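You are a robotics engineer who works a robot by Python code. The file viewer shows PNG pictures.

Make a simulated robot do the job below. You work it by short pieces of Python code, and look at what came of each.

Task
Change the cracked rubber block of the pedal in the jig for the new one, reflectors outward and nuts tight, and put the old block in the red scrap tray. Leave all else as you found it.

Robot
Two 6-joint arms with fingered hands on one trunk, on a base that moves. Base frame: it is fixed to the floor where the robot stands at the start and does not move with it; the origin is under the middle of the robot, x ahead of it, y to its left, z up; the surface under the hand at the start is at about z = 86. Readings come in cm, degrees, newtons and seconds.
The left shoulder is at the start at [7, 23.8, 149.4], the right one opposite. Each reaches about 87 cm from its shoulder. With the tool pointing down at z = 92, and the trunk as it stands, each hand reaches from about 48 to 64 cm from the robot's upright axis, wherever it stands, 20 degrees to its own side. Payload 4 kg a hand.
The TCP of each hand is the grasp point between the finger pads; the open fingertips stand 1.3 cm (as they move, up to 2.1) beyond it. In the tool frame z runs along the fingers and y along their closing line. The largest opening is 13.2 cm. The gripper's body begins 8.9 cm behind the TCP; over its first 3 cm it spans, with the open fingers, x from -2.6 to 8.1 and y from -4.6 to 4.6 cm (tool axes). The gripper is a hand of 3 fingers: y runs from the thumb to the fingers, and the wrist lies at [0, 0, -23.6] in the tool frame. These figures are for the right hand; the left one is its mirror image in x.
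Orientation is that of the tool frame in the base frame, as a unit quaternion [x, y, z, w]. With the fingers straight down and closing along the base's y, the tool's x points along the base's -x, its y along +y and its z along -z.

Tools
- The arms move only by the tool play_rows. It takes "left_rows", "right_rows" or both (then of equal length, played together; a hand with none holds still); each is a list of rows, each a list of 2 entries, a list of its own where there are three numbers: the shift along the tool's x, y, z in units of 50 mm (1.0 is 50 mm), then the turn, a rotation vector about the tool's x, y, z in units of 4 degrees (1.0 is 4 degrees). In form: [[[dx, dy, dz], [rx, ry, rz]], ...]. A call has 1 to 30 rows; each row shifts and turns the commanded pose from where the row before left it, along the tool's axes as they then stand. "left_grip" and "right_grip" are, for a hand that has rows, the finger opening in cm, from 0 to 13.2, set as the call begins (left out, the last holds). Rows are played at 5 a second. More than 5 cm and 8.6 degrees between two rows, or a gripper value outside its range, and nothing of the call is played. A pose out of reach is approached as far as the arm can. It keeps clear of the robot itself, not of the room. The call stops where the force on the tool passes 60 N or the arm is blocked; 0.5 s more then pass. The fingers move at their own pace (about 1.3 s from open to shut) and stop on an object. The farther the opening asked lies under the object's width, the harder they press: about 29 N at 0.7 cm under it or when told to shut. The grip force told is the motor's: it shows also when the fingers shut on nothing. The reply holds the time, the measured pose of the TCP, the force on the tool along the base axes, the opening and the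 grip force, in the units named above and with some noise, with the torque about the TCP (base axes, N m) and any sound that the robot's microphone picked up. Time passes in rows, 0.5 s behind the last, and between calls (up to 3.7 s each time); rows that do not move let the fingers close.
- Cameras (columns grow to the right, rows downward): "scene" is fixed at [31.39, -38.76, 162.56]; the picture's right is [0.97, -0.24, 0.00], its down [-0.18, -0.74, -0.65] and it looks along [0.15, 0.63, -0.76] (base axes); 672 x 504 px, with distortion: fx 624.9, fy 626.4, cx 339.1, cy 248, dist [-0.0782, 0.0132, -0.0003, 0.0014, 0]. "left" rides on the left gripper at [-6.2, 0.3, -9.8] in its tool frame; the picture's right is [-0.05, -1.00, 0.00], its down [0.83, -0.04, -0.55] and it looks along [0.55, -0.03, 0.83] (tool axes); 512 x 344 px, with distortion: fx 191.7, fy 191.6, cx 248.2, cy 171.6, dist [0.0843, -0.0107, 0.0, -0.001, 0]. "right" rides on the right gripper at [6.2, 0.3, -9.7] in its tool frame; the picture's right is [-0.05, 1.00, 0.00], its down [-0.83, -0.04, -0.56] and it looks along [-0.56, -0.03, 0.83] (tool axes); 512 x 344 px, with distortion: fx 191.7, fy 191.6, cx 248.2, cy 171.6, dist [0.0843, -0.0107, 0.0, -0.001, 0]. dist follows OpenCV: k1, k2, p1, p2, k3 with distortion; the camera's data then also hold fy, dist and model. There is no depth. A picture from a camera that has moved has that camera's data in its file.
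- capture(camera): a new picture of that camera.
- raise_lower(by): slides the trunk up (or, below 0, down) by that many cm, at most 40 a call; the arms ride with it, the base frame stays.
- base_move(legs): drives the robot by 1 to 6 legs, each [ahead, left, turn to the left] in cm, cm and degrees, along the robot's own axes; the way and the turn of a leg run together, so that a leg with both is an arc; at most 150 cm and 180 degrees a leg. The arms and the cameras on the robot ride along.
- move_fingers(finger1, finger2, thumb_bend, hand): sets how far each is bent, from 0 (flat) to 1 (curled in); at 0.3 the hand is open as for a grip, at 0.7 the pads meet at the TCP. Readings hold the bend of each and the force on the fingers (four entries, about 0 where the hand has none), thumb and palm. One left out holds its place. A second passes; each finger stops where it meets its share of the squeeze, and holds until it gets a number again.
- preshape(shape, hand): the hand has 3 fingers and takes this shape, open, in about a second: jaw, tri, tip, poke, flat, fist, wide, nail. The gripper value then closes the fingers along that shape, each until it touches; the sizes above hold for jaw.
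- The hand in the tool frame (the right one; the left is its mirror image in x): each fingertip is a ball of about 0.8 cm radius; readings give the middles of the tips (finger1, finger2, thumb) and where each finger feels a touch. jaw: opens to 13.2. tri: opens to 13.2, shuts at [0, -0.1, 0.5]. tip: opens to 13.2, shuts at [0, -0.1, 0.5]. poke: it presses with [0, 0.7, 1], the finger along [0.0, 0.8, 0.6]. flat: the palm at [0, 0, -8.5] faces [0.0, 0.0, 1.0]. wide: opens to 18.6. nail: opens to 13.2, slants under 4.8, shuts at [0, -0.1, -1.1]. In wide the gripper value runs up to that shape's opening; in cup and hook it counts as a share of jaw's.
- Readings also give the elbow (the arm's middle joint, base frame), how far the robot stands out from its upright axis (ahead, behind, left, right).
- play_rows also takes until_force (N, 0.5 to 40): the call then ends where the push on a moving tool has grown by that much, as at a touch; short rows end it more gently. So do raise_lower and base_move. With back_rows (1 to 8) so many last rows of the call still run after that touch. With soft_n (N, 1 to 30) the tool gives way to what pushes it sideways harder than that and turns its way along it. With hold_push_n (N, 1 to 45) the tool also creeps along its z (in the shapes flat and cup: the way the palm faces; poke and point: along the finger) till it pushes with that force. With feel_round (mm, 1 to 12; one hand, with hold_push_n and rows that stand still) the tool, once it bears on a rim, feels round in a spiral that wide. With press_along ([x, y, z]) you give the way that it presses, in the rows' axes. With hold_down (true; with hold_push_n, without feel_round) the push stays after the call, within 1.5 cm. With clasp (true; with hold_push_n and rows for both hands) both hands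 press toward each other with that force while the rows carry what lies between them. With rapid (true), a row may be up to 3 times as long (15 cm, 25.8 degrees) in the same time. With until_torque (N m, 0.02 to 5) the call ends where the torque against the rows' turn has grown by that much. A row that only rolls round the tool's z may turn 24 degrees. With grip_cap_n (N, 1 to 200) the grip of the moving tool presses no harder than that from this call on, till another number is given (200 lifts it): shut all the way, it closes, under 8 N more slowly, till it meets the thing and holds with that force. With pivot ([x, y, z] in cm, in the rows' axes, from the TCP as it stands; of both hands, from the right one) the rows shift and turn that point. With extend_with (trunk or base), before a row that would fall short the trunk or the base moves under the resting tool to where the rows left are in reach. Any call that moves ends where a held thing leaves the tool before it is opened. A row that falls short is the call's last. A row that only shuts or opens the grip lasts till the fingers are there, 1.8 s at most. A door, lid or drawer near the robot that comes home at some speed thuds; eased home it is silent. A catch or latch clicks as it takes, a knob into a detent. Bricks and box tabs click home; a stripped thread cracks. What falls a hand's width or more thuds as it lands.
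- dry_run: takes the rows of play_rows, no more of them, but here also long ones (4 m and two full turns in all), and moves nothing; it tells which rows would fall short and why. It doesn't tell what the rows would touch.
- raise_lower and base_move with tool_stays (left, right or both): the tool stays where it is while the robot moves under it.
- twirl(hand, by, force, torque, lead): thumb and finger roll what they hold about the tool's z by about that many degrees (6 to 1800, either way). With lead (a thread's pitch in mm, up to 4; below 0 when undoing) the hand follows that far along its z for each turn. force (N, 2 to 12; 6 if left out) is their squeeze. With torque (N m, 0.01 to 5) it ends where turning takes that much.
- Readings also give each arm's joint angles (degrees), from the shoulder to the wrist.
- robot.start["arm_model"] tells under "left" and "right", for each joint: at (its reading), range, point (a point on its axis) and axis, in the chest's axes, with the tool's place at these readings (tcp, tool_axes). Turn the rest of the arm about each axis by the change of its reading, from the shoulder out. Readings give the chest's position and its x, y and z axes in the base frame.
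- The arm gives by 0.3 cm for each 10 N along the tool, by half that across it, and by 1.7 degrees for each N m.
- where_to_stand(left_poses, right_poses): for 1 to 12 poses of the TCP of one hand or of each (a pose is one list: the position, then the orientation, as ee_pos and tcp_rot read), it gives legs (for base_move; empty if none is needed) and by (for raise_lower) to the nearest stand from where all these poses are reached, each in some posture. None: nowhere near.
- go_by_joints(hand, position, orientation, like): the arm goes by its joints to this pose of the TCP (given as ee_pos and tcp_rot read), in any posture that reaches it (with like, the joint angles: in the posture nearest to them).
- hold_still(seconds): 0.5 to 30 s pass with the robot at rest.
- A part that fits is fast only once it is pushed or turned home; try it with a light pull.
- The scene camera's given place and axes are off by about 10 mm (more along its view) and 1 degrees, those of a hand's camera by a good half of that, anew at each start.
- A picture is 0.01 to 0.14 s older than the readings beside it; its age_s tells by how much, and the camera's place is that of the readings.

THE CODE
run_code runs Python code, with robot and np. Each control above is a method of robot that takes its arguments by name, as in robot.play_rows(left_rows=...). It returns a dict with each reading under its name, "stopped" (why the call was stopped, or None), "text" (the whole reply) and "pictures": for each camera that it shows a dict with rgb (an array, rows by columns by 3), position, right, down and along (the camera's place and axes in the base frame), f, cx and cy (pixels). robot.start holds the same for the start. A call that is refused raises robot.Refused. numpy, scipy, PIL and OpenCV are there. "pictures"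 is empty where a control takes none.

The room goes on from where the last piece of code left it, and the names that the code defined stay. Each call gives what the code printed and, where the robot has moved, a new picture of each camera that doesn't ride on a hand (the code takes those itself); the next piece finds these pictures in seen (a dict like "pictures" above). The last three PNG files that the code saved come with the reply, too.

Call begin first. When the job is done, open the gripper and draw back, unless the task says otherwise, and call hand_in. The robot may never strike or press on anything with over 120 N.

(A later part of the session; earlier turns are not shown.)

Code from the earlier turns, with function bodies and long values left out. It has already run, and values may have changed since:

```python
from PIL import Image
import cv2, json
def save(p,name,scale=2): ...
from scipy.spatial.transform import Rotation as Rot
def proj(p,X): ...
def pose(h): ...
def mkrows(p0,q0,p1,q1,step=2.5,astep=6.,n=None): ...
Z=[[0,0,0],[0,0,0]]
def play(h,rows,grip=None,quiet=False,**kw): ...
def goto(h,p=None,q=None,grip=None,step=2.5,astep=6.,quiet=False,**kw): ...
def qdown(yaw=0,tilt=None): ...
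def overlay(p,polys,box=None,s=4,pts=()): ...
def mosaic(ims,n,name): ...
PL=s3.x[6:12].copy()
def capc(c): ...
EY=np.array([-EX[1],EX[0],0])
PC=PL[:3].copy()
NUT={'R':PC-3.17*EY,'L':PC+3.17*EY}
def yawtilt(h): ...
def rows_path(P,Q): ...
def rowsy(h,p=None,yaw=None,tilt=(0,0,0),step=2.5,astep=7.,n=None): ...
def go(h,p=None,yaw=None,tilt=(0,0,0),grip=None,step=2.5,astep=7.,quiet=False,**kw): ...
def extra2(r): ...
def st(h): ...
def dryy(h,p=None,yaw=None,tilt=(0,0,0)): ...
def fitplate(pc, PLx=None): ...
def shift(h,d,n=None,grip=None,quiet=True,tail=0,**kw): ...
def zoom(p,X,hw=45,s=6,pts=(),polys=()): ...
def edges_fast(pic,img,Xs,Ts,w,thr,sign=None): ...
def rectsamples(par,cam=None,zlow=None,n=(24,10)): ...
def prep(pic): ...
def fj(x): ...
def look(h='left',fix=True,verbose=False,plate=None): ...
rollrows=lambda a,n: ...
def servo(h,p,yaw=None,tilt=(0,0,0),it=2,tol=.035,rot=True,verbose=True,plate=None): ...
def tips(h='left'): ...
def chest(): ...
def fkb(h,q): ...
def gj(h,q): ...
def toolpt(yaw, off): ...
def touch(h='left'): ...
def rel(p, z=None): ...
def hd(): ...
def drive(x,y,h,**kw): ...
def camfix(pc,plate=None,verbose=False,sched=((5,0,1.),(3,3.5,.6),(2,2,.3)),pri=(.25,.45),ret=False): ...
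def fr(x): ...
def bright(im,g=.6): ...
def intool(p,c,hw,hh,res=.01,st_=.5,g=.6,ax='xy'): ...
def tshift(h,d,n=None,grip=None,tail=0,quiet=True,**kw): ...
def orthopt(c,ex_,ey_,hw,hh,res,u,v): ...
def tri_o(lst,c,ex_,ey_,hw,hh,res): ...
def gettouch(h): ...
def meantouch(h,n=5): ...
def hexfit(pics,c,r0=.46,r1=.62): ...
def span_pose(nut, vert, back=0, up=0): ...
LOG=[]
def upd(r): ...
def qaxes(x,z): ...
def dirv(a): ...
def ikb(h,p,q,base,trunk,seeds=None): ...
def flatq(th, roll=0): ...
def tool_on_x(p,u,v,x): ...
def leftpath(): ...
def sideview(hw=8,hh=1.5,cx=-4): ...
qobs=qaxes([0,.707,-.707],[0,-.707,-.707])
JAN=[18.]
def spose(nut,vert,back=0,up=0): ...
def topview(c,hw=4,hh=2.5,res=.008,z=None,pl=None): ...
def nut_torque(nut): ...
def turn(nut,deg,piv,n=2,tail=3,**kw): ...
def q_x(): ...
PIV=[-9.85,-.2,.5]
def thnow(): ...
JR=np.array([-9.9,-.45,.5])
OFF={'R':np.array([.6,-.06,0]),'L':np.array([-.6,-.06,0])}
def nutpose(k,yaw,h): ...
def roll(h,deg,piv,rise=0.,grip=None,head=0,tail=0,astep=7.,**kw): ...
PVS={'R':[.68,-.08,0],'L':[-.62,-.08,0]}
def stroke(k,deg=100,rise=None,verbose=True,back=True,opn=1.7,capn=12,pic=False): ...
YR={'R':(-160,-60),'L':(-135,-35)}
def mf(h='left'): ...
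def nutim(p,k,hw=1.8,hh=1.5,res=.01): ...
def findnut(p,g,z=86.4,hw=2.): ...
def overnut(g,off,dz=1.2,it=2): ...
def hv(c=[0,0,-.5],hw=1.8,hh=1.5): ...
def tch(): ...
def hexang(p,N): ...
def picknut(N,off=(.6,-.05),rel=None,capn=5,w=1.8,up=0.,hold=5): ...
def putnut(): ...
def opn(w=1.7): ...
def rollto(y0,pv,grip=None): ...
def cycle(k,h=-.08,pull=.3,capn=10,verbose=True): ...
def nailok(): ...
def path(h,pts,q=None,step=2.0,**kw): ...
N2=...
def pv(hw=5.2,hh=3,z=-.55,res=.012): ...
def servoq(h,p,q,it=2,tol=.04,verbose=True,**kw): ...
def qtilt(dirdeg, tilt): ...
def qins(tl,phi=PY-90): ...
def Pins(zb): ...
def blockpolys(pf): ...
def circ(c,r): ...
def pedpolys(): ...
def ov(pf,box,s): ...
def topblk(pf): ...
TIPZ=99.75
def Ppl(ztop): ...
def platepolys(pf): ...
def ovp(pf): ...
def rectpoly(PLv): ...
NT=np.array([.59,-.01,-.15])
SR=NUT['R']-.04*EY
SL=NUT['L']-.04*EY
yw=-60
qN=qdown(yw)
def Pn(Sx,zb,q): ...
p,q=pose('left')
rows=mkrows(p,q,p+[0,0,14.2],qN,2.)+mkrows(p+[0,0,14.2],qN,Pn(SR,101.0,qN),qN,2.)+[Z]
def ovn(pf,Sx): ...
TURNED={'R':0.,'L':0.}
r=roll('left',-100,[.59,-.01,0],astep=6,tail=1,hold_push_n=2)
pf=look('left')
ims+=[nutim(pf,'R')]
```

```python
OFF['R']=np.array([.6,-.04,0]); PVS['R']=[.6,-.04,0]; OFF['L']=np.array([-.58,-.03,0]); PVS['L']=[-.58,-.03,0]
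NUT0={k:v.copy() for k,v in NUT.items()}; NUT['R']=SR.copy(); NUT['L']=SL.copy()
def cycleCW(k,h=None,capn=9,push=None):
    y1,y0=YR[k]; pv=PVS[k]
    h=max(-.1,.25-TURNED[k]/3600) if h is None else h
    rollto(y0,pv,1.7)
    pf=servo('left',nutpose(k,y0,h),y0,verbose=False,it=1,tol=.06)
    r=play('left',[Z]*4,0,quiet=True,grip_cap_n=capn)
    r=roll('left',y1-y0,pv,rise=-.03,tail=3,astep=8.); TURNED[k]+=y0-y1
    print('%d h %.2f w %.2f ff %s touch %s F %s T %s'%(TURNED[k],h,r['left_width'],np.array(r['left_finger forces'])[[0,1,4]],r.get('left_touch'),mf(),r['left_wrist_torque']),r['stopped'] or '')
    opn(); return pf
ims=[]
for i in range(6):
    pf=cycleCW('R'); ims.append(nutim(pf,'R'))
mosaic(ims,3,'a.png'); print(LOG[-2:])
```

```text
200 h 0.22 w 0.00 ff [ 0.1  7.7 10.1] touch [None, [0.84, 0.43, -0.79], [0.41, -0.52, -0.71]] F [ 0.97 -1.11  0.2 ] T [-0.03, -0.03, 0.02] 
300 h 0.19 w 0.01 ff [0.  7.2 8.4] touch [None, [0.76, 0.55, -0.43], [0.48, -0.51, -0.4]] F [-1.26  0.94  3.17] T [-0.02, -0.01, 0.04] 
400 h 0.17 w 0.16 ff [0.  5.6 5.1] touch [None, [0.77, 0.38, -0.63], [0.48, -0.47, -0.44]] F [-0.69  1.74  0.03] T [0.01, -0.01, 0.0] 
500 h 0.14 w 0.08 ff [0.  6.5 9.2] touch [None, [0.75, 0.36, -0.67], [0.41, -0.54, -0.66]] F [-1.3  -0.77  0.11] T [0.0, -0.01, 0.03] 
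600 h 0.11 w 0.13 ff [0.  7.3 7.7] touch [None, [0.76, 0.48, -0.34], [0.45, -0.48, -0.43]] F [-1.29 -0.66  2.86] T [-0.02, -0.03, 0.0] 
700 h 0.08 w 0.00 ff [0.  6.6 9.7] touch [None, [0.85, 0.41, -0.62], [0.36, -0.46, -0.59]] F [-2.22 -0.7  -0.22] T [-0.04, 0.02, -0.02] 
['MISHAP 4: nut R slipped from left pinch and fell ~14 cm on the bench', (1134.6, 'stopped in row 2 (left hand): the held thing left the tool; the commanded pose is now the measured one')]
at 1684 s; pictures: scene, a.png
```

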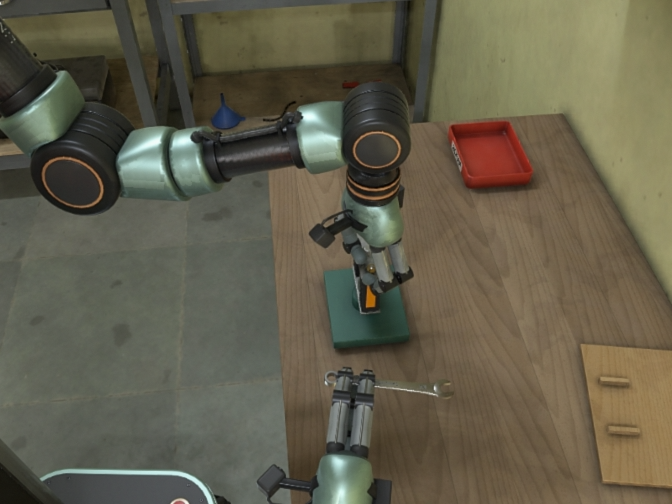

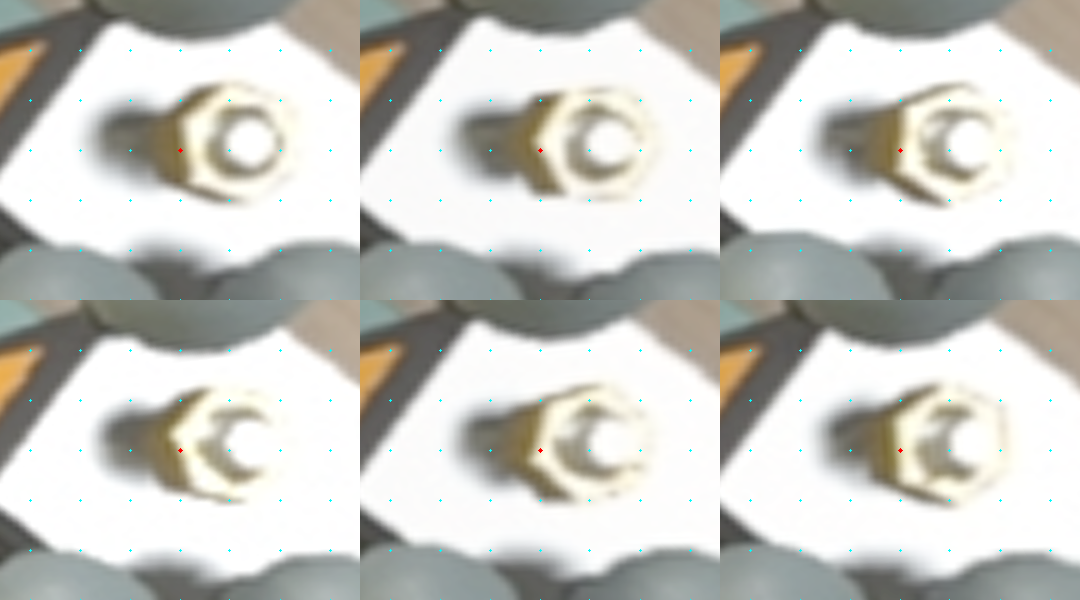

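```python
ims=[]
for i in range(7):
    pf=cycleCW('R',capn=10); ims.append(nutim(pf,'R'))
rollto(-60,PVS['R'],1.7); ims.append(nutim(look('left'),'R'))
mosaic(ims,4,'a.png'); print(LOG[-1:])
```

```text
800 h 0.06 w 0.20 ff [0.  4.6 4.6] touch [None, [0.71, 0.42, -0.45], [0.52, -0.48, -0.33]] F [-0.27 -0.31  0.51] T [0.0, -0.02, 0.0] 
900 h 0.03 w 0.04 ff [0.1 8.2 8.8] touch [None, [0.73, 0.54, -0.27], [0.51, -0.52, -0.29]] F [-1.27 -0.37  2.62] T [-0.01, -0.03, 0.02] 
1000 h 0.00 w 0.04 ff [0.1 6.9 6.8] touch [None, [0.7, 0.51, -0.59], [0.27, -0.51, -0.71]] F [-0.25 -0.05  0.21] T [0.0, -0.01, 0.0] 
1100 h -0.03 w 0.00 ff [0.1 7.9 8.3] touch [None, [0.77, 0.57, -0.32], [0.42, -0.53, -0.23]] F [-0.04  0.37  0.26] T [-0.03, 0.01, 0.01] 
1200 h -0.06 w 0.00 ff [ 0.1  8.1 10.3] touch [None, [0.84, 0.38, -0.5], [0.41, -0.49, -0.53]] F [-0.63 -0.68 -0.09] T [-0.02, 0.01, 0.01] 
1300 h -0.08 w 0.04 ff [0.  9.  3.8] touch [None, [0.75, 0.51, -0.43], [0.34, -0.44, -0.47]] F [ 0.6  -0.54  0.83] T [0.04, 0.01, 0.02] 
1400 h -0.10 w 0.01 ff [ 0.  13.2 16.4] touch [None, [0.91, 0.48, -0.35], [0.36, -0.63, -0.53]] F [-2.78  0.2  -0.08] T [-0.01, -0.05, 0.04] 
[(1134.6, 'stopped in row 2 (left hand): the held thing left the tool; the commanded pose is now the measured one')]
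at 1760 s; pictures: scene, a.png
```

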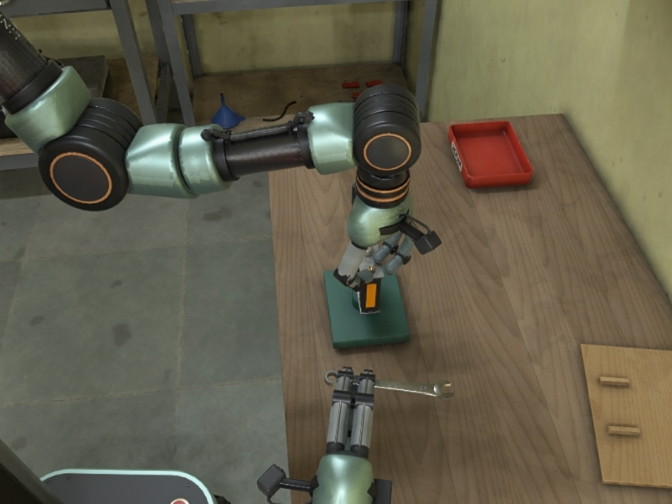

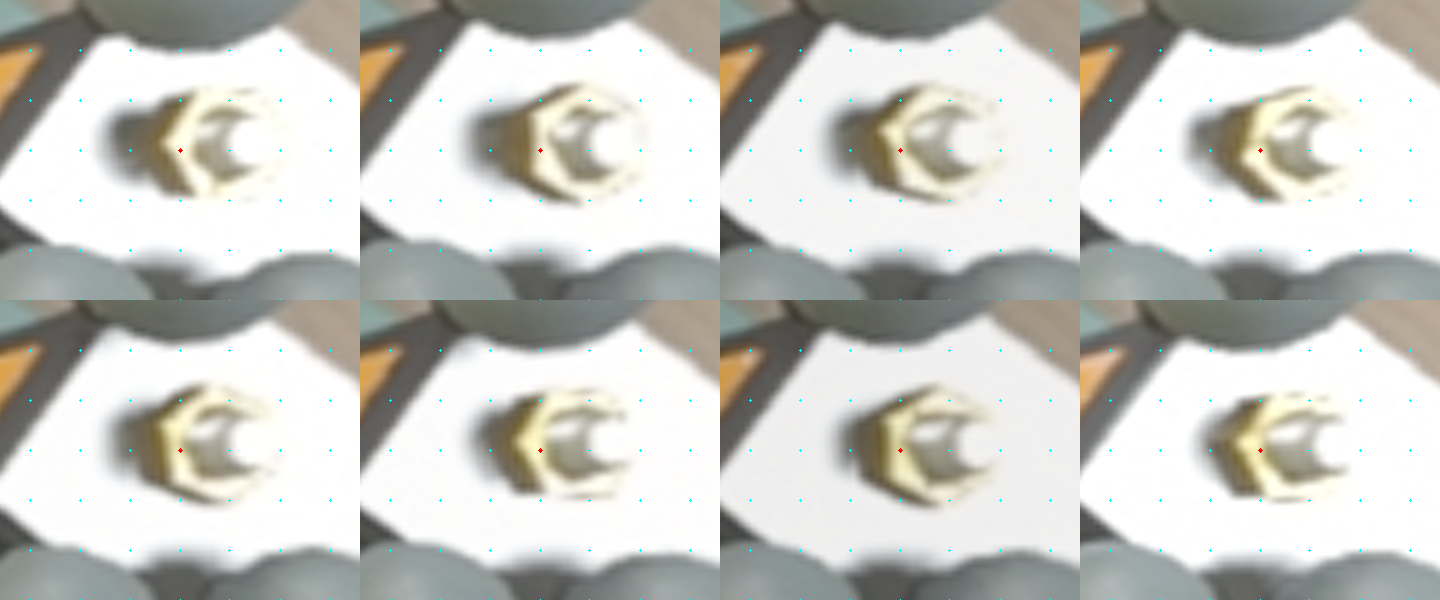

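```python
ims=[]
for i in range(3):
    pf=cycleCW('R',capn=14); p2=look('left'); ims+=[nutim(p2,'R')]; print('vertex',hexfit([p2,look('left')],NUT['R']+[0,0,.35])[:2])
rollto(-60,PVS['R'],1.7); ims.append(nutim(look('left'),'R'))
mosaic(ims,4,'a.png'); print(LOG[-1:])
```

```text
1500 h -0.10 w 0.00 ff [ 0.  10.2 12.1] touch [None, [0.75, 0.41, -0.39], [0.54, -0.46, -0.32]] F [-1.84  1.44  2.46] T [0.01, -0.05, 0.05] 
vertex (np.float64(-23.530633008514542), array([-24.2, -22.9]))
1600 h -0.10 w 0.00 ff [ 0.  10.9 14.5] touch [None, [0.87, 0.52, -0.27], [0.49, -0.46, -0.29]] F [-4.73  0.49  2.83] T [-0.01, -0.05, 0.05] 
vertex (np.float64(-23.519030213707822), array([-22.7, -24.3]))
1700 h -0.10 w 0.29 ff [ 0.  12.5 10.7] touch [None, [0.76, 0.54, -0.37], [0.31, -0.34, -0.55]] F [5.21 5.5  2.12] T [-0.04, -0.01, 0.06] 
vertex (np.float64(-25.784126789229617), array([-24.4, -27. ]))
[(1134.6, 'stopped in row 2 (left hand): the held thing left the tool; the commanded pose is now the measured one')]
at 1792 s; pictures: scene, a.png
```

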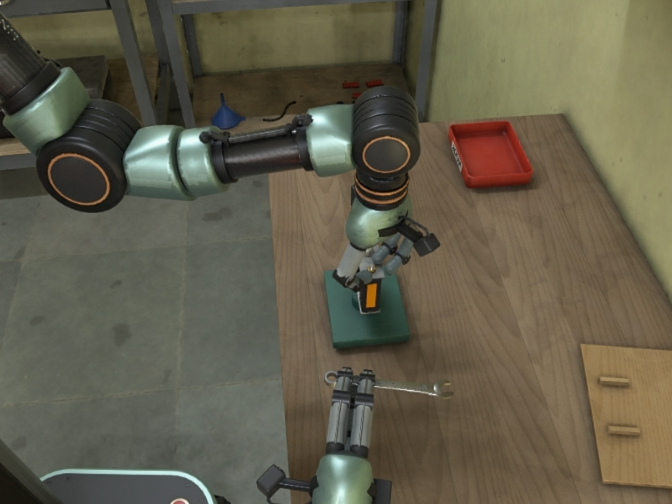

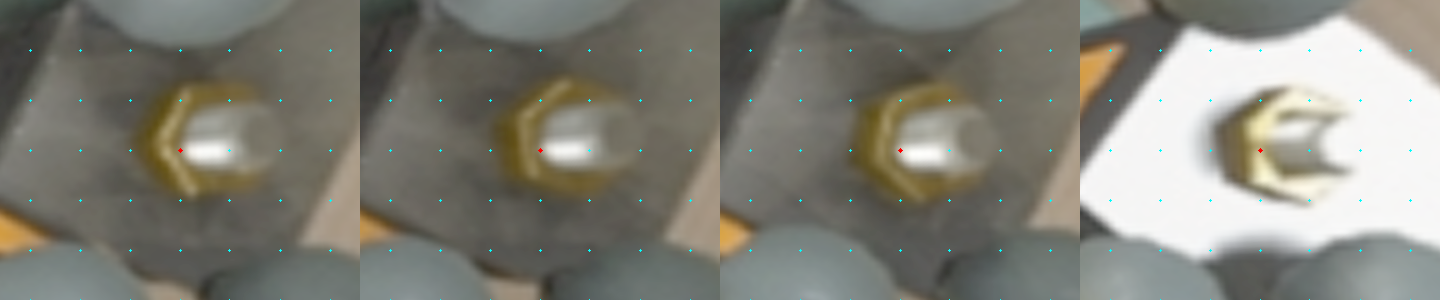

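```python
shift('left',[0,0,2.5],n=3); go('left',[54,26,101.5],-70,grip=1.8,quiet=True); go('left',[55.0,26.5,88.0],-70,quiet=True)
N2,ims=picknut(N2,rel=26,off=(.55,.03),hold=4)
mosaic(ims,2,'a.png'); print(nailok(),yawtilt('left'))
```

```text
nut [55.08 26.89 86.4 ] score 1.51 in tool [0.59 0.02 0.51]
vertex rel. to tool x (CCW from above) 16.240214019700815
nut [55.   26.87 86.4 ] score 1.76 in tool [0.67 0.03 0.06]
   t 1806 w 1.82 ff [0.1 2.1 0.8] touch [None, [1.17, 1.62, -0.29], [0.01, -1.75, -0.37]] F [0.22 0.09 2.87] z 85.61 
   t 1808 w 0.32 ff [0.1 5.2 4.8] touch [None, [0.8, 0.71, -0.42], [0.36, -0.69, -0.4]] F [0.01 0.14 3.04] z 85.63 
   tips [[-1.2, 0.62, -1.22], [1.22, 0.98, -1.16], [-0.02, -1.19, -1.22]] ff [0.1, 5.2, 0.0, 0.0, 4.8, 0.0] w 0.32 g 5.0 F [0.01, 0.14, 3.04] T [0.04, -0.01, 0.01]
   t 1809 w 0.21 ff [0.1 3.5 3.5] touch [None, [0.63, 0.49, -0.47], [0.52, -0.57, -0.39]] F [-0.23  0.08  0.44] z 86.89 
   t 1813 w 0.21 ff [0.  3.5 3.6] touch [None, [0.74, 0.59, -0.37], [0.48, -0.46, -0.37]] F [-0.14  0.05 -0.13] z 86.9 
   tips [[-1.24, 0.48, -1.18], [1.19, 0.94, -1.0], [0.03, -1.09, -1.2]] ff [0.0, 3.5, 0.0, 0.1, 3.6, 0.0] w 0.21 g 4.9 F [-0.14, 0.05, -0.13] T [0.0, 0.0, 0.01]
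True (np.float64(-80.18336160266475), array([-0.42,  0.21,  0.  ]))
at 1813 s; pictures: scene, a.png
```

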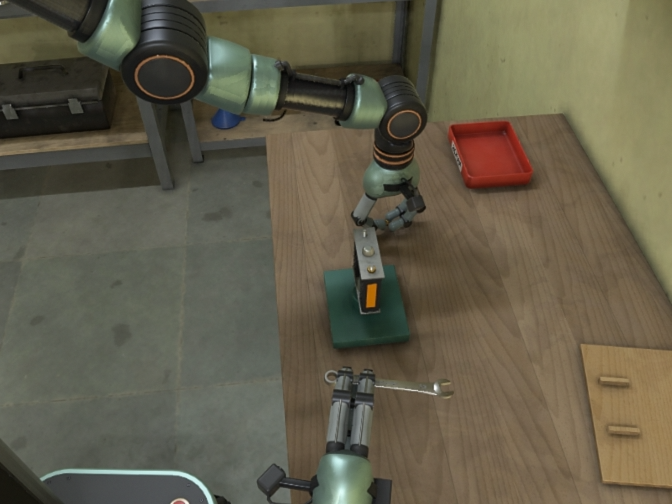

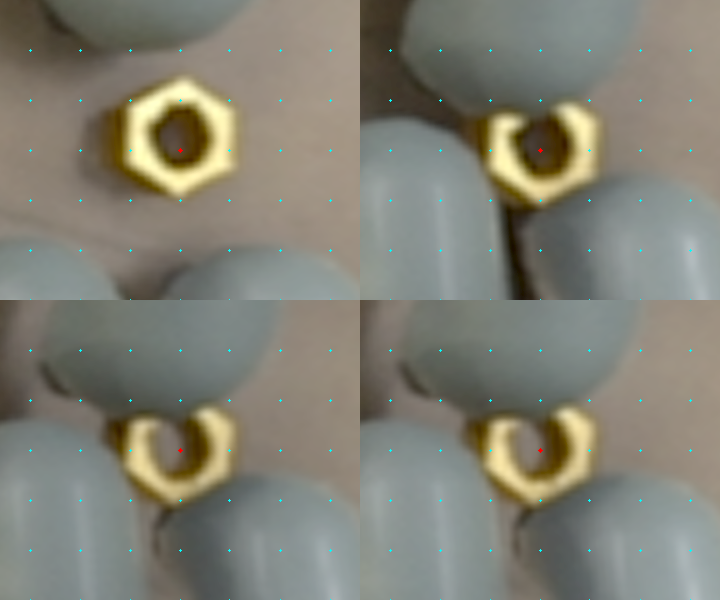

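```python
NT=np.array([.57,.01,-.11]); qN=qdown(-60)
p,q=pose('left')
rows=mkrows(p,q,p+[-1,0,14.2],qN,2.)+mkrows(p+[-1,0,14.2],qN,Pn(SL,101.0,qN),qN,2.)+[Z]
r=play('left',rows,quiet=True); tch()
if not r['stopped']:
    pf=servoq('left',Pn(SL,100.6,qN),qN,tol=.03,it=1); ims=[ovn(pf,SL)]
    pf=servoq('left',Pn(SL,100.0,qN),qN,tol=.025,it=2); ims+=[ovn(pf,SL)]; tch()
    ims+=[cv2.resize(intool(pf,[.55,0,-.6],1.2,1.3,.01),None,fx=2,fy=2)]
    mosaic(ims,3,'a.png'); look('left',verbose=True)
```

```text
t 1817 w 0.20 ff [0.  4.1 4.2] touch [None, [0.68, 0.41, -0.41], [0.48, -0.59, -0.43]] F [ 0.2  0.8 -0.1] z 100.72 
servo err [-0.   -0.06  0.02] [-0.07  0.17 -0.01]
servo err [ 0.02  0.   -0.03] [-0.09  0.08 -0.01]
   t 1818 w 0.20 ff [0.  4.1 4.1] touch [None, [0.71, 0.47, -0.39], [0.49, -0.62, -0.39]] F [ 0.2 -0.1 -0.3] z 99.88 
camfix [-0.1   0.09  0.05  0.13  0.17  0.06] jig 39 / 44 plate 59 / 69
at 1818 s; pictures: scene, a.png
```

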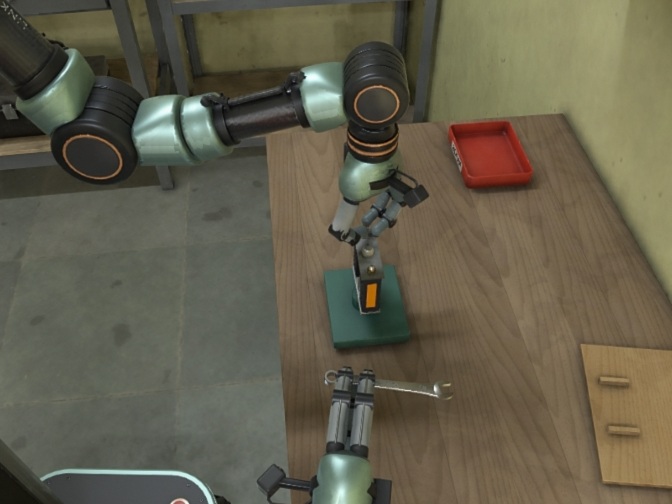

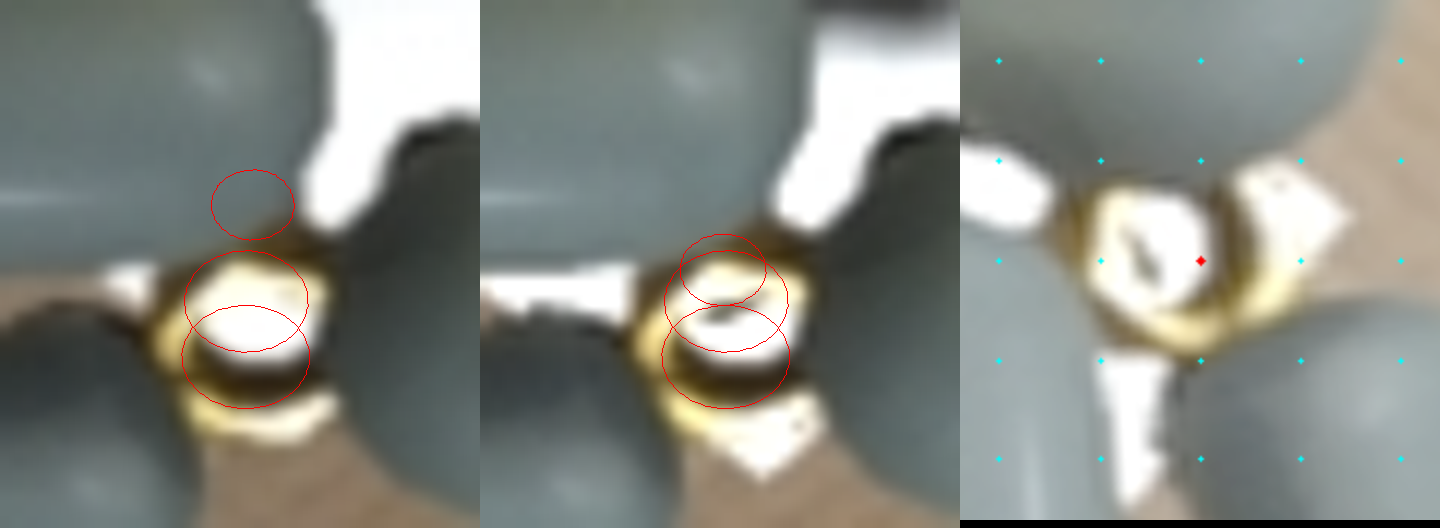

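```python
NT=np.array([.57,-.04,-.11])
e=Pn(SL,100.0,qN)-pf['tcp']; e[2]=0; print(e)
r=shift('left',e+[0,0,-.15],n=2,tail=1,until_force=1.3)
pf=look('left'); print('nut underside',pf['tcp']+pf['q'].apply(NT)-SL)
if not r['stopped']: r=shift('left',[0,0,-.45],n=7,until_force=1.3); tch()
pf=look('left'); print('nut underside',pf['tcp']+pf['q'].apply(NT)-SL); ims=[ovn(pf,SL)]
if not r['stopped']:
    r=shift('left',[0,0,-.4],n=7,until_force=1.3); tch()
    pf=look('left'); print('nut underside',pf['tcp']+pf['q'].apply(NT)-SL); ims+=[ovn(pf,SL)]
ims+=[cv2.resize(intool(pf,[.55,0,-.6],1.2,1.3,.01),None,fx=2,fy=2)]
mosaic(ims,3,'a.png')
```

```text
[0.06 0.03 0.  ]
nut underside [-0.03 -0.06  1.14]
   t 1821 w 0.18 ff [0.  4.8 3.3] touch [None, [0.7, 0.35, -0.4], [0.45, -0.65, -0.36]] F [0.4 0.4 0.4] z 99.45 stopped in row 7 (left hand): the force on the tool changed by as much as was asked; the commanded pose now lies on the row's line, as far along as the tool got
nut underside [-0.03  0.    0.68]
at 1821 s; pictures: scene, a.png
```

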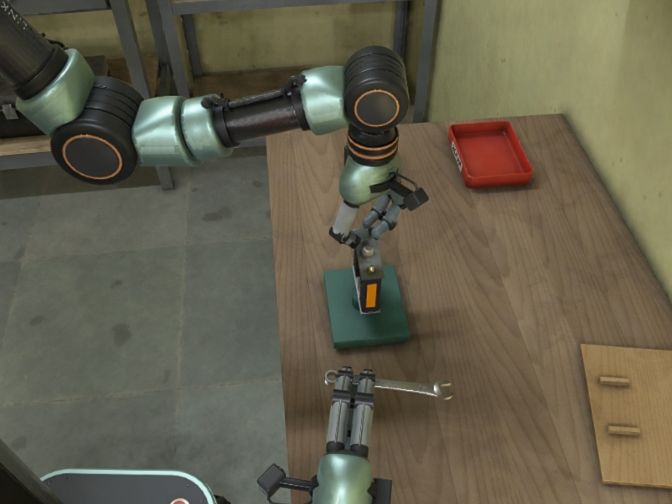

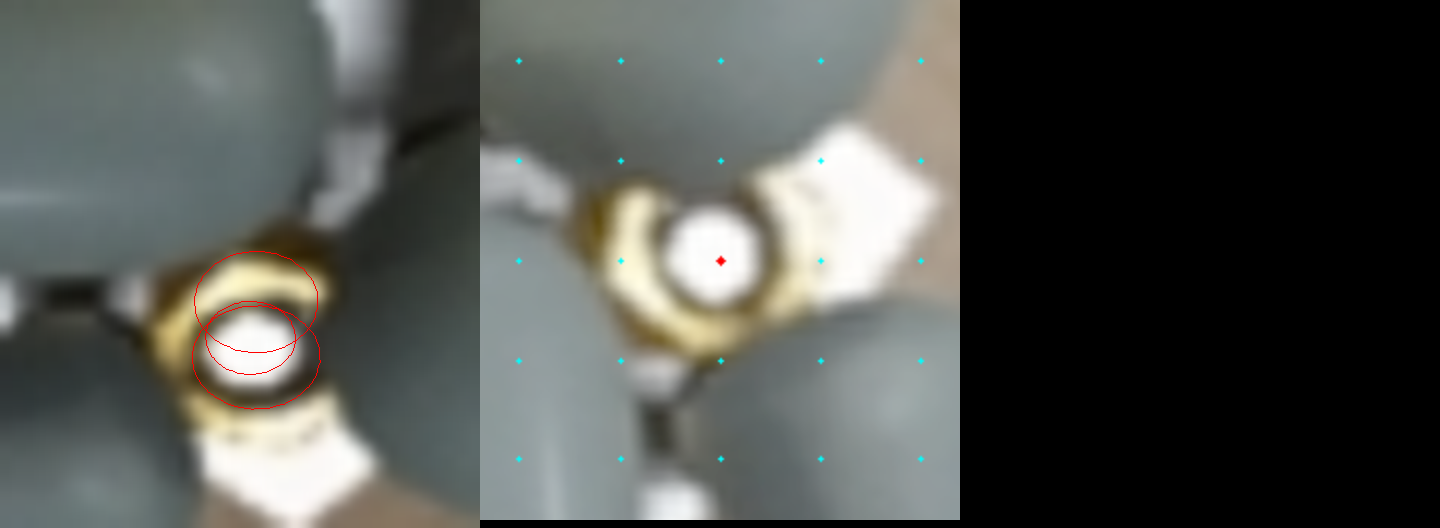

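```python
r=play('left',[Z]*3,quiet=True,hold_push_n=1.5); tch()
r=roll('left',-24,[.57,-.04,0],astep=4,tail=1,hold_push_n=2); tch(); TURNED['L']=24
opn(); pf=look('left'); ims=[nutim(pf,'L')]
shift('left',[0,0,1.2],n=2); go('left',nutpose('L',-35,1.5),-35,quiet=True); pf=servo('left',nutpose('L',-35,.4),-35); ims+=[nutim(pf,'L')]
for i in range(4):
    pf=cycleCW('L'); ims.append(nutim(pf,'L'))
mosaic(ims,3,'a.png'); print(LOG[-1:])
```

```text
t 1822 w 0.18 ff [0.  4.8 3.5] touch [None, [0.73, 0.38, -0.36], [0.51, -0.52, -0.38]] F [0.41 1.48 0.54] z 99.13 
   t 1824 w 0.20 ff [0.  5.4 4.1] touch [None, [0.78, 0.45, -0.38], [0.47, -0.48, -0.42]] F [0.1 2.1 0.8] z 99.2 
servo err [0.   0.   0.02] [-0.14  0.08  0.02]
124 h 0.24 w 0.00 ff [ 9.2  0.1 11.5] touch [[-0.83, 0.43, -0.81], None, [-0.39, -0.5, -0.64]] F [-2.68 -1.11  0.77] T [0.05, -0.02, -0.01] 
224 h 0.22 w 0.08 ff [5.5 0.1 8.4] touch [[-0.66, 0.44, -0.4], None, [-0.5, -0.54, -0.57]] F [-2.56  1.53  0.76] T [-0.02, 0.01, 0.01] 
324 h 0.19 w 0.13 ff [4.6 0.1 4.9] touch [[-0.81, 0.4, -0.57], None, [-0.3, -0.54, -0.88]] F [-2.39  0.09  0.06] T [-0.02, -0.03, -0.02] 
424 h 0.16 w 0.00 ff [9.1 0.  9.6] touch [[-0.8, 0.41, -0.58], None, [-0.27, -0.49, -0.55]] F [-6.01  0.09  0.65] T [0.01, -0.02, 0.0] 
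[(1134.6, 'stopped in row 2 (left hand): the held thing left the tool; the commanded pose is now the measured one')]
at 1869 s; pictures: scene, a.png
```

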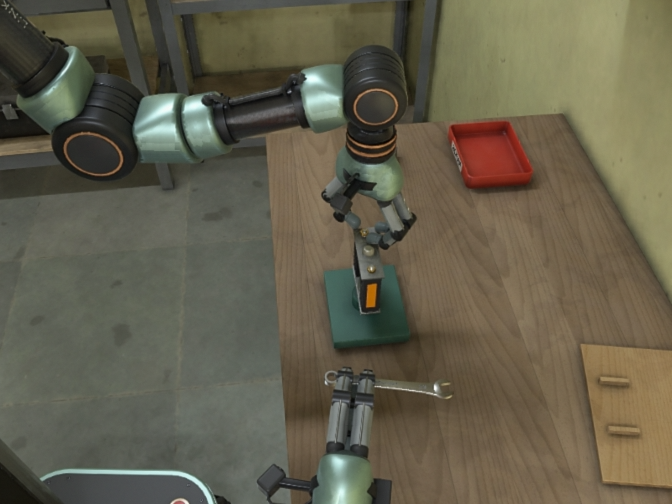

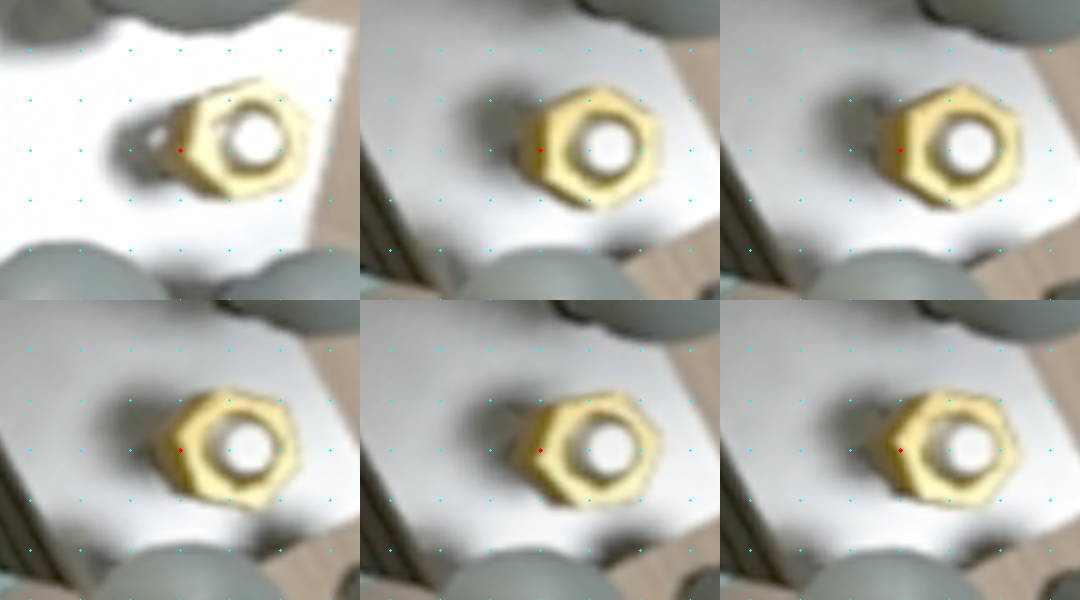

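```python
NUT['L']=NUT['L']+[-.06,.045,0]
ims=[]
for i in range(10):
    pf=cycleCW('L',capn=10); ims.append(nutim(pf,'L'))
mosaic(ims,5,'a.png'); print(LOG[-1:])
```

```text
524 h 0.13 w 0.01 ff [ 8.3  0.  11.7] touch [[-0.77, 0.34, -0.68], None, [-0.43, -0.53, -0.74]] F [-1.71  1.11  0.36] T [0.0, 0.0, -0.03] 
624 h 0.10 w 0.00 ff [10.8  0.   9.6] touch [[-0.85, 0.45, -0.66], None, [-0.46, -0.43, -0.52]] F [-1.42  2.97  1.  ] T [-0.01, 0.04, 0.01] 
724 h 0.08 w 0.06 ff [6.4 0.  9.2] touch [[-0.81, 0.36, -0.84], None, [-0.37, -0.48, -0.77]] F [-2.15 -0.77  0.06] T [0.01, -0.03, 0.0] 
824 h 0.05 w 0.00 ff [10.   0.   8.7] touch [[-0.77, 0.53, -0.59], None, [-0.49, -0.53, -0.5]] F [-3.11  0.35  0.53] T [0.04, -0.05, -0.02] 
924 h 0.02 w 0.00 ff [8.8 0.  8.9] touch [[-0.82, 0.57, -0.56], None, [-0.31, -0.41, -0.41]] F [-3.39  1.1   0.93] T [0.01, -0.02, -0.01] 
1024 h -0.01 w 0.00 ff [7.5 0.  8.7] touch [[-0.76, 0.48, -0.6], None, [-0.32, -0.48, -0.67]] F [-1.68  1.81 -0.16] T [-0.02, -0.01, -0.02] 
1124 h -0.03 w 0.00 ff [8.9 0.  9.4] touch [[-0.8, 0.5, -0.64], None, [-0.51, -0.39, -0.54]] F [-1.17  1.75  2.54] T [0.0, 0.0, -0.02] 
1224 h -0.06 w 0.00 ff [17.4  0.  11.5] touch [[-0.96, 0.62, -0.43], None, [-0.4, -0.51, -0.32]] F [-3.83  0.57  2.47] T [-0.03, -0.04, 0.03] 
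1324 h -0.09 w 0.10 ff [8.3 0.  9.1] touch [[-0.77, 0.53, -0.4], None, [-0.54, -0.53, -0.36]] F [-1.57  2.21  2.93] T [-0.06, 0.01, -0.01] 
1424 h -0.10 w 0.35 ff [11.8  0.1  8.9] touch [[-0.97, 0.74, -0.3], None, [-0.39, -0.48, -0.39]] F [-0.76  2.01  3.41] T [-0.05, 0.01, 0.09] 
[(1134.6, 'stopped in row 2 (left hand): the held thing left the tool; the commanded pose is now the measured one')]
at 1971 s; pictures: scene, a.png
```

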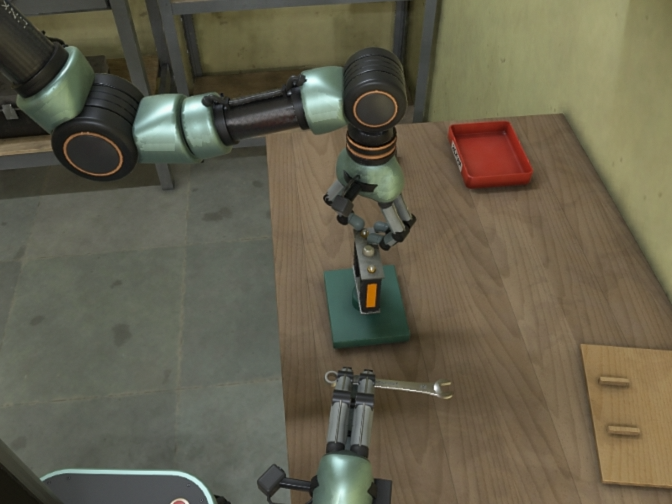

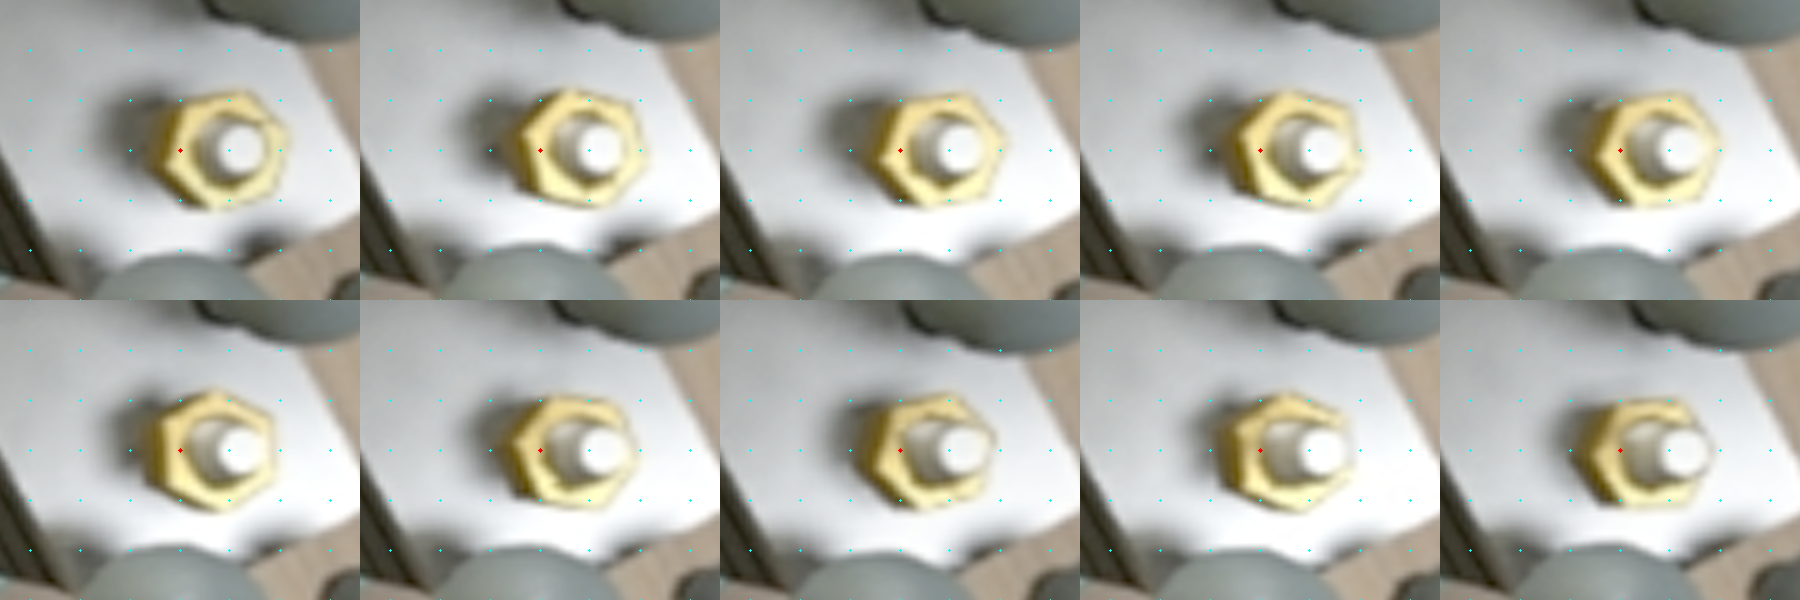

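```python
ims=[]
for i in range(3):
    pf=cycleCW('L',capn=14); ims.append(nutim(pf,'L'))
rollto(-35,PVS['L'],1.7); ims.append(nutim(look('left'),'L'))
mosaic(ims,4,'a.png'); print(LOG[-1:])
print(JR,JAN,PIV)
```

```text
1524 h -0.10 w 0.28 ff [11.6  0.1 18.7] touch [[-0.82, 0.6, -0.28], None, [-0.22, -0.64, -0.26]] F [-1.36  1.98  4.51] T [-0.02, -0.01, 0.01] 
1624 h -0.10 w 0.22 ff [12.5  0.  17.3] touch [[-0.73, 0.66, -0.21], None, [-0.39, -0.56, -0.34]] F [-2.22  1.08  5.89] T [-0.02, -0.01, 0.05] 
1724 h -0.10 w 0.02 ff [20.   0.1 12.5] touch [[-0.98, 0.74, -0.27], None, [-0.51, -0.48, -0.3]] F [0.06 1.98 6.08] T [-0.09, -0.01, -0.01] 
[(1134.6, 'stopped in row 2 (left hand): the held thing left the tool; the commanded pose is now the measured one')]
[-9.9  -0.45  0.5 ] [18.0] [-9.85, -0.2, 0.5]
at 2006 s; pictures: scene, a.png
```

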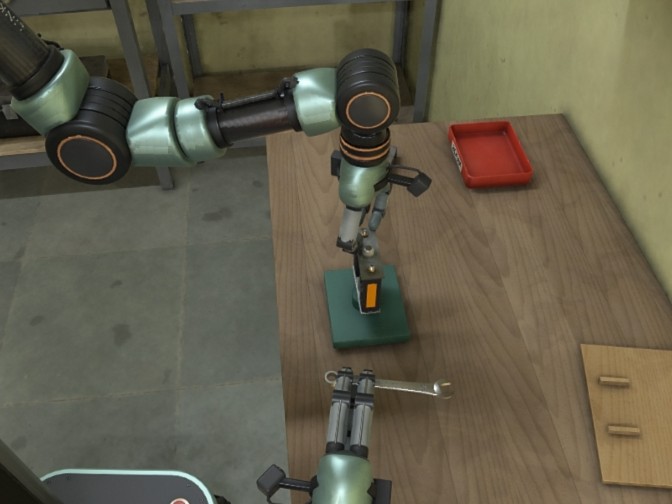

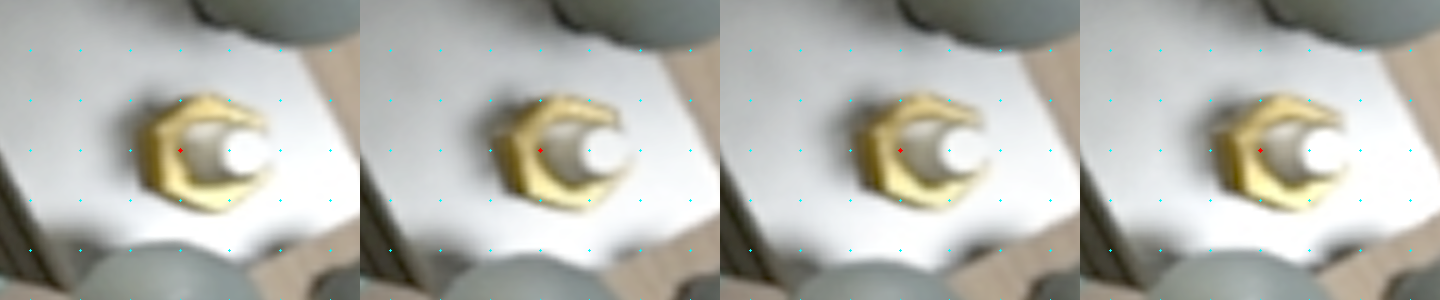

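```python
shift('left',[0,0,3],n=3); opn(3.0)
goto('left',np.array([56.,10.,111.]),Rot.from_euler('z',-12.8,degrees=True)*qobs,quiet=True); st('left')
shift('right',[0,0,6],n=4); print(pose('right')[0])
r=drive(-12,14,0); print(pose('left')[0],pose('right')[0],r['chest position'],r['right_width'])
```

```text
left t 2011.3 pos [56.05, 10.05, 111.07] yaw -102.7 tilt [-43.8  10. ] F [0.2, -0.9, 0.5] T [-0.02, 0.01, -0.01] w 2.83 g 0.0 
[ 40.84  -7.97 107.98]
base [-12.25, 13.63, 0.2] None [69.3, 25.7, 43.8, 29.3]
[ 49.76  35.27 111.12] [ 39.    14.3  108.02] [-11.83, 13.46, 146.26] 0.01
at 2015 s; pictures: scene
```

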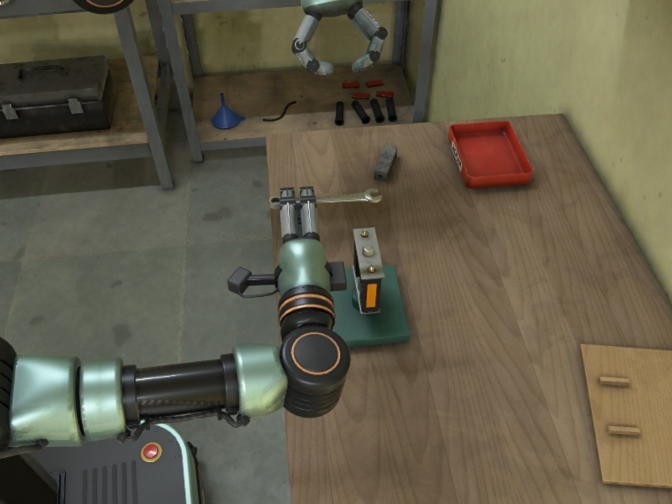

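```python
goto('right',np.array([35.,11.,106.]),flatq(-10),quiet=True,step=1.5,astep=4)
r=upd(robot.raise_lower(by=-9.3,tool_stays='both')); print(r['stopped'],r['chest position'],pose('left')[0],pose('right')[0])
goto('left',np.array([49.5,15,104.5]),qobs,quiet=True); st('left'); play('left',[Z]*2,quiet=True)
pics=[look('left') for i in range(3)]
for k in 'RL': print(k,hexfit(pics,NUT[k]+[0,0,.35]))
a,_=topview(PC,3,5,.01,z=PL[2]+.4,pl=pics[0]); Image.fromarray(a).save('a.png'); save(pics[0],'b.png',2)
Image.fromarray(sideview(8,2,-5)).save('c.png')
```

```text
None [-11.86, 13.62, 137.32] [ 49.84  35.35 111.1 ] [ 34.94  10.83 106.22]
left t 2020.9 pos [49.57, 14.89, 104.51] yaw -89.7 tilt [-44.9  -0.1] F [0.1, 0.6, 0.9] T [-0.01, 0.02, -0.03] w 2.83 g 0.0 
R (np.float64(-10.940239613719498), array([ -9.4,  -9.8, -14.2]), array([0.04, 0.24]))
L (np.float64(6.4908431572346394), array([6.7, 6.2, 6.6]), array([0.03, 0.05]))
at 2021 s; pictures: scene, a.png, b.png, c.png
```

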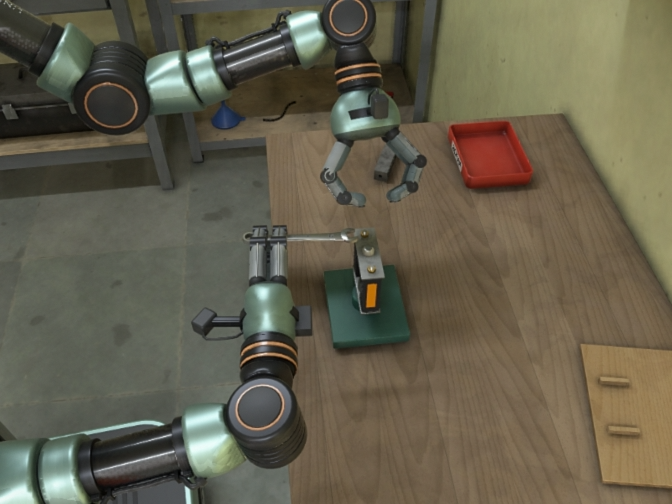

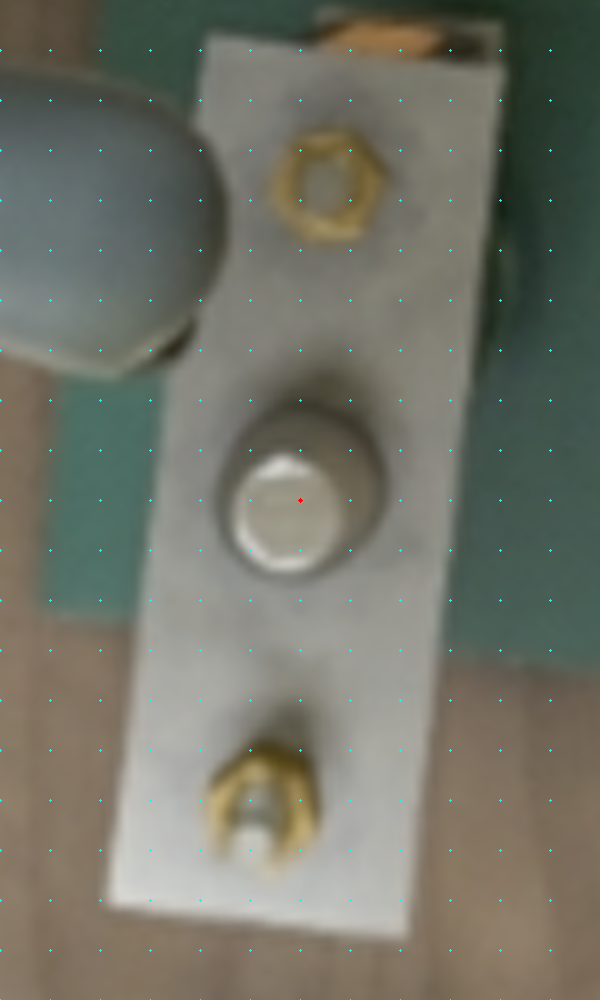

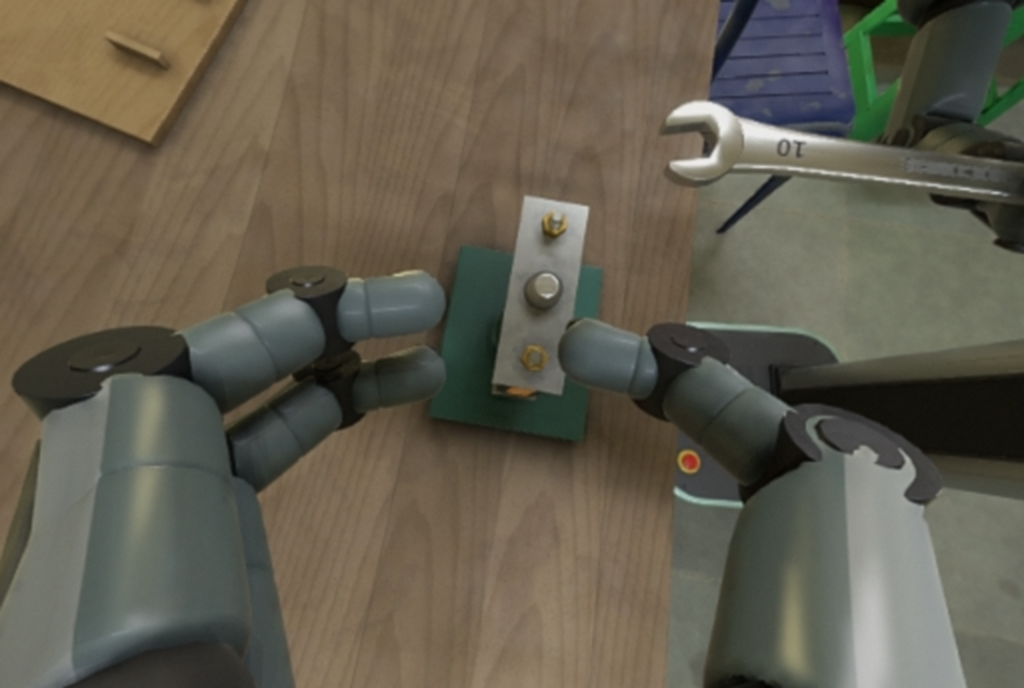

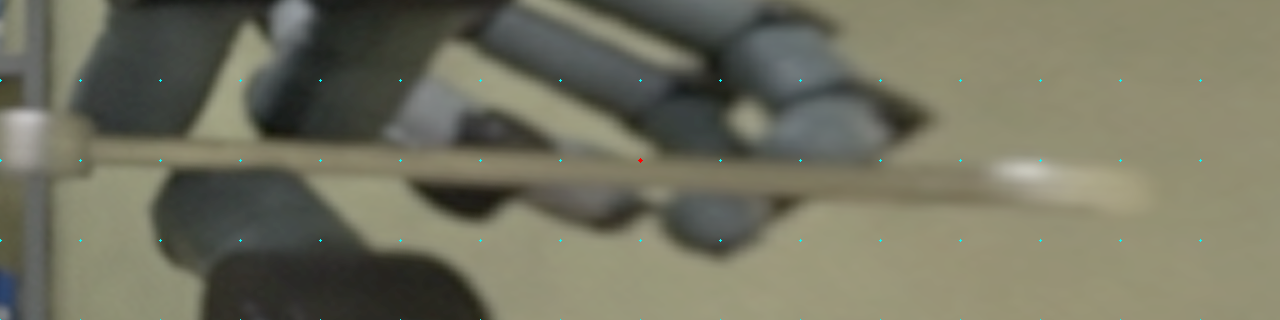

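```python
Pq=spose(NUT['R'],10,back=3.5,up=1.2); goto('right',Pq[0],Pq[1],quiet=True,step=1.5,astep=4); print(pose('right')[0],thnow())
goto('left',np.array([49.,9.5,104.5]),qobs,quiet=True); play('left',[Z]*2,quiet=True)
pics=[look('left') for i in range(3)]
print(hexfit(pics,NUT['R']+[0,0,.4]))
a,_=topview(NUT['R'],1.2,1.2,.004,z=PL[2]+.4,pl=pics[0]); Image.fromarray(a).save('a.png'); save(pics[0],'b.png',2)
```

```text
[ 33.87   8.96 100.59] -8.107384366795763
(np.float64(-21.606637088768654), array([-21.7, -22.2, -20.9]), array([0.01, 0.1 ]))
at 2025 s; pictures: scene, a.png, b.png
```

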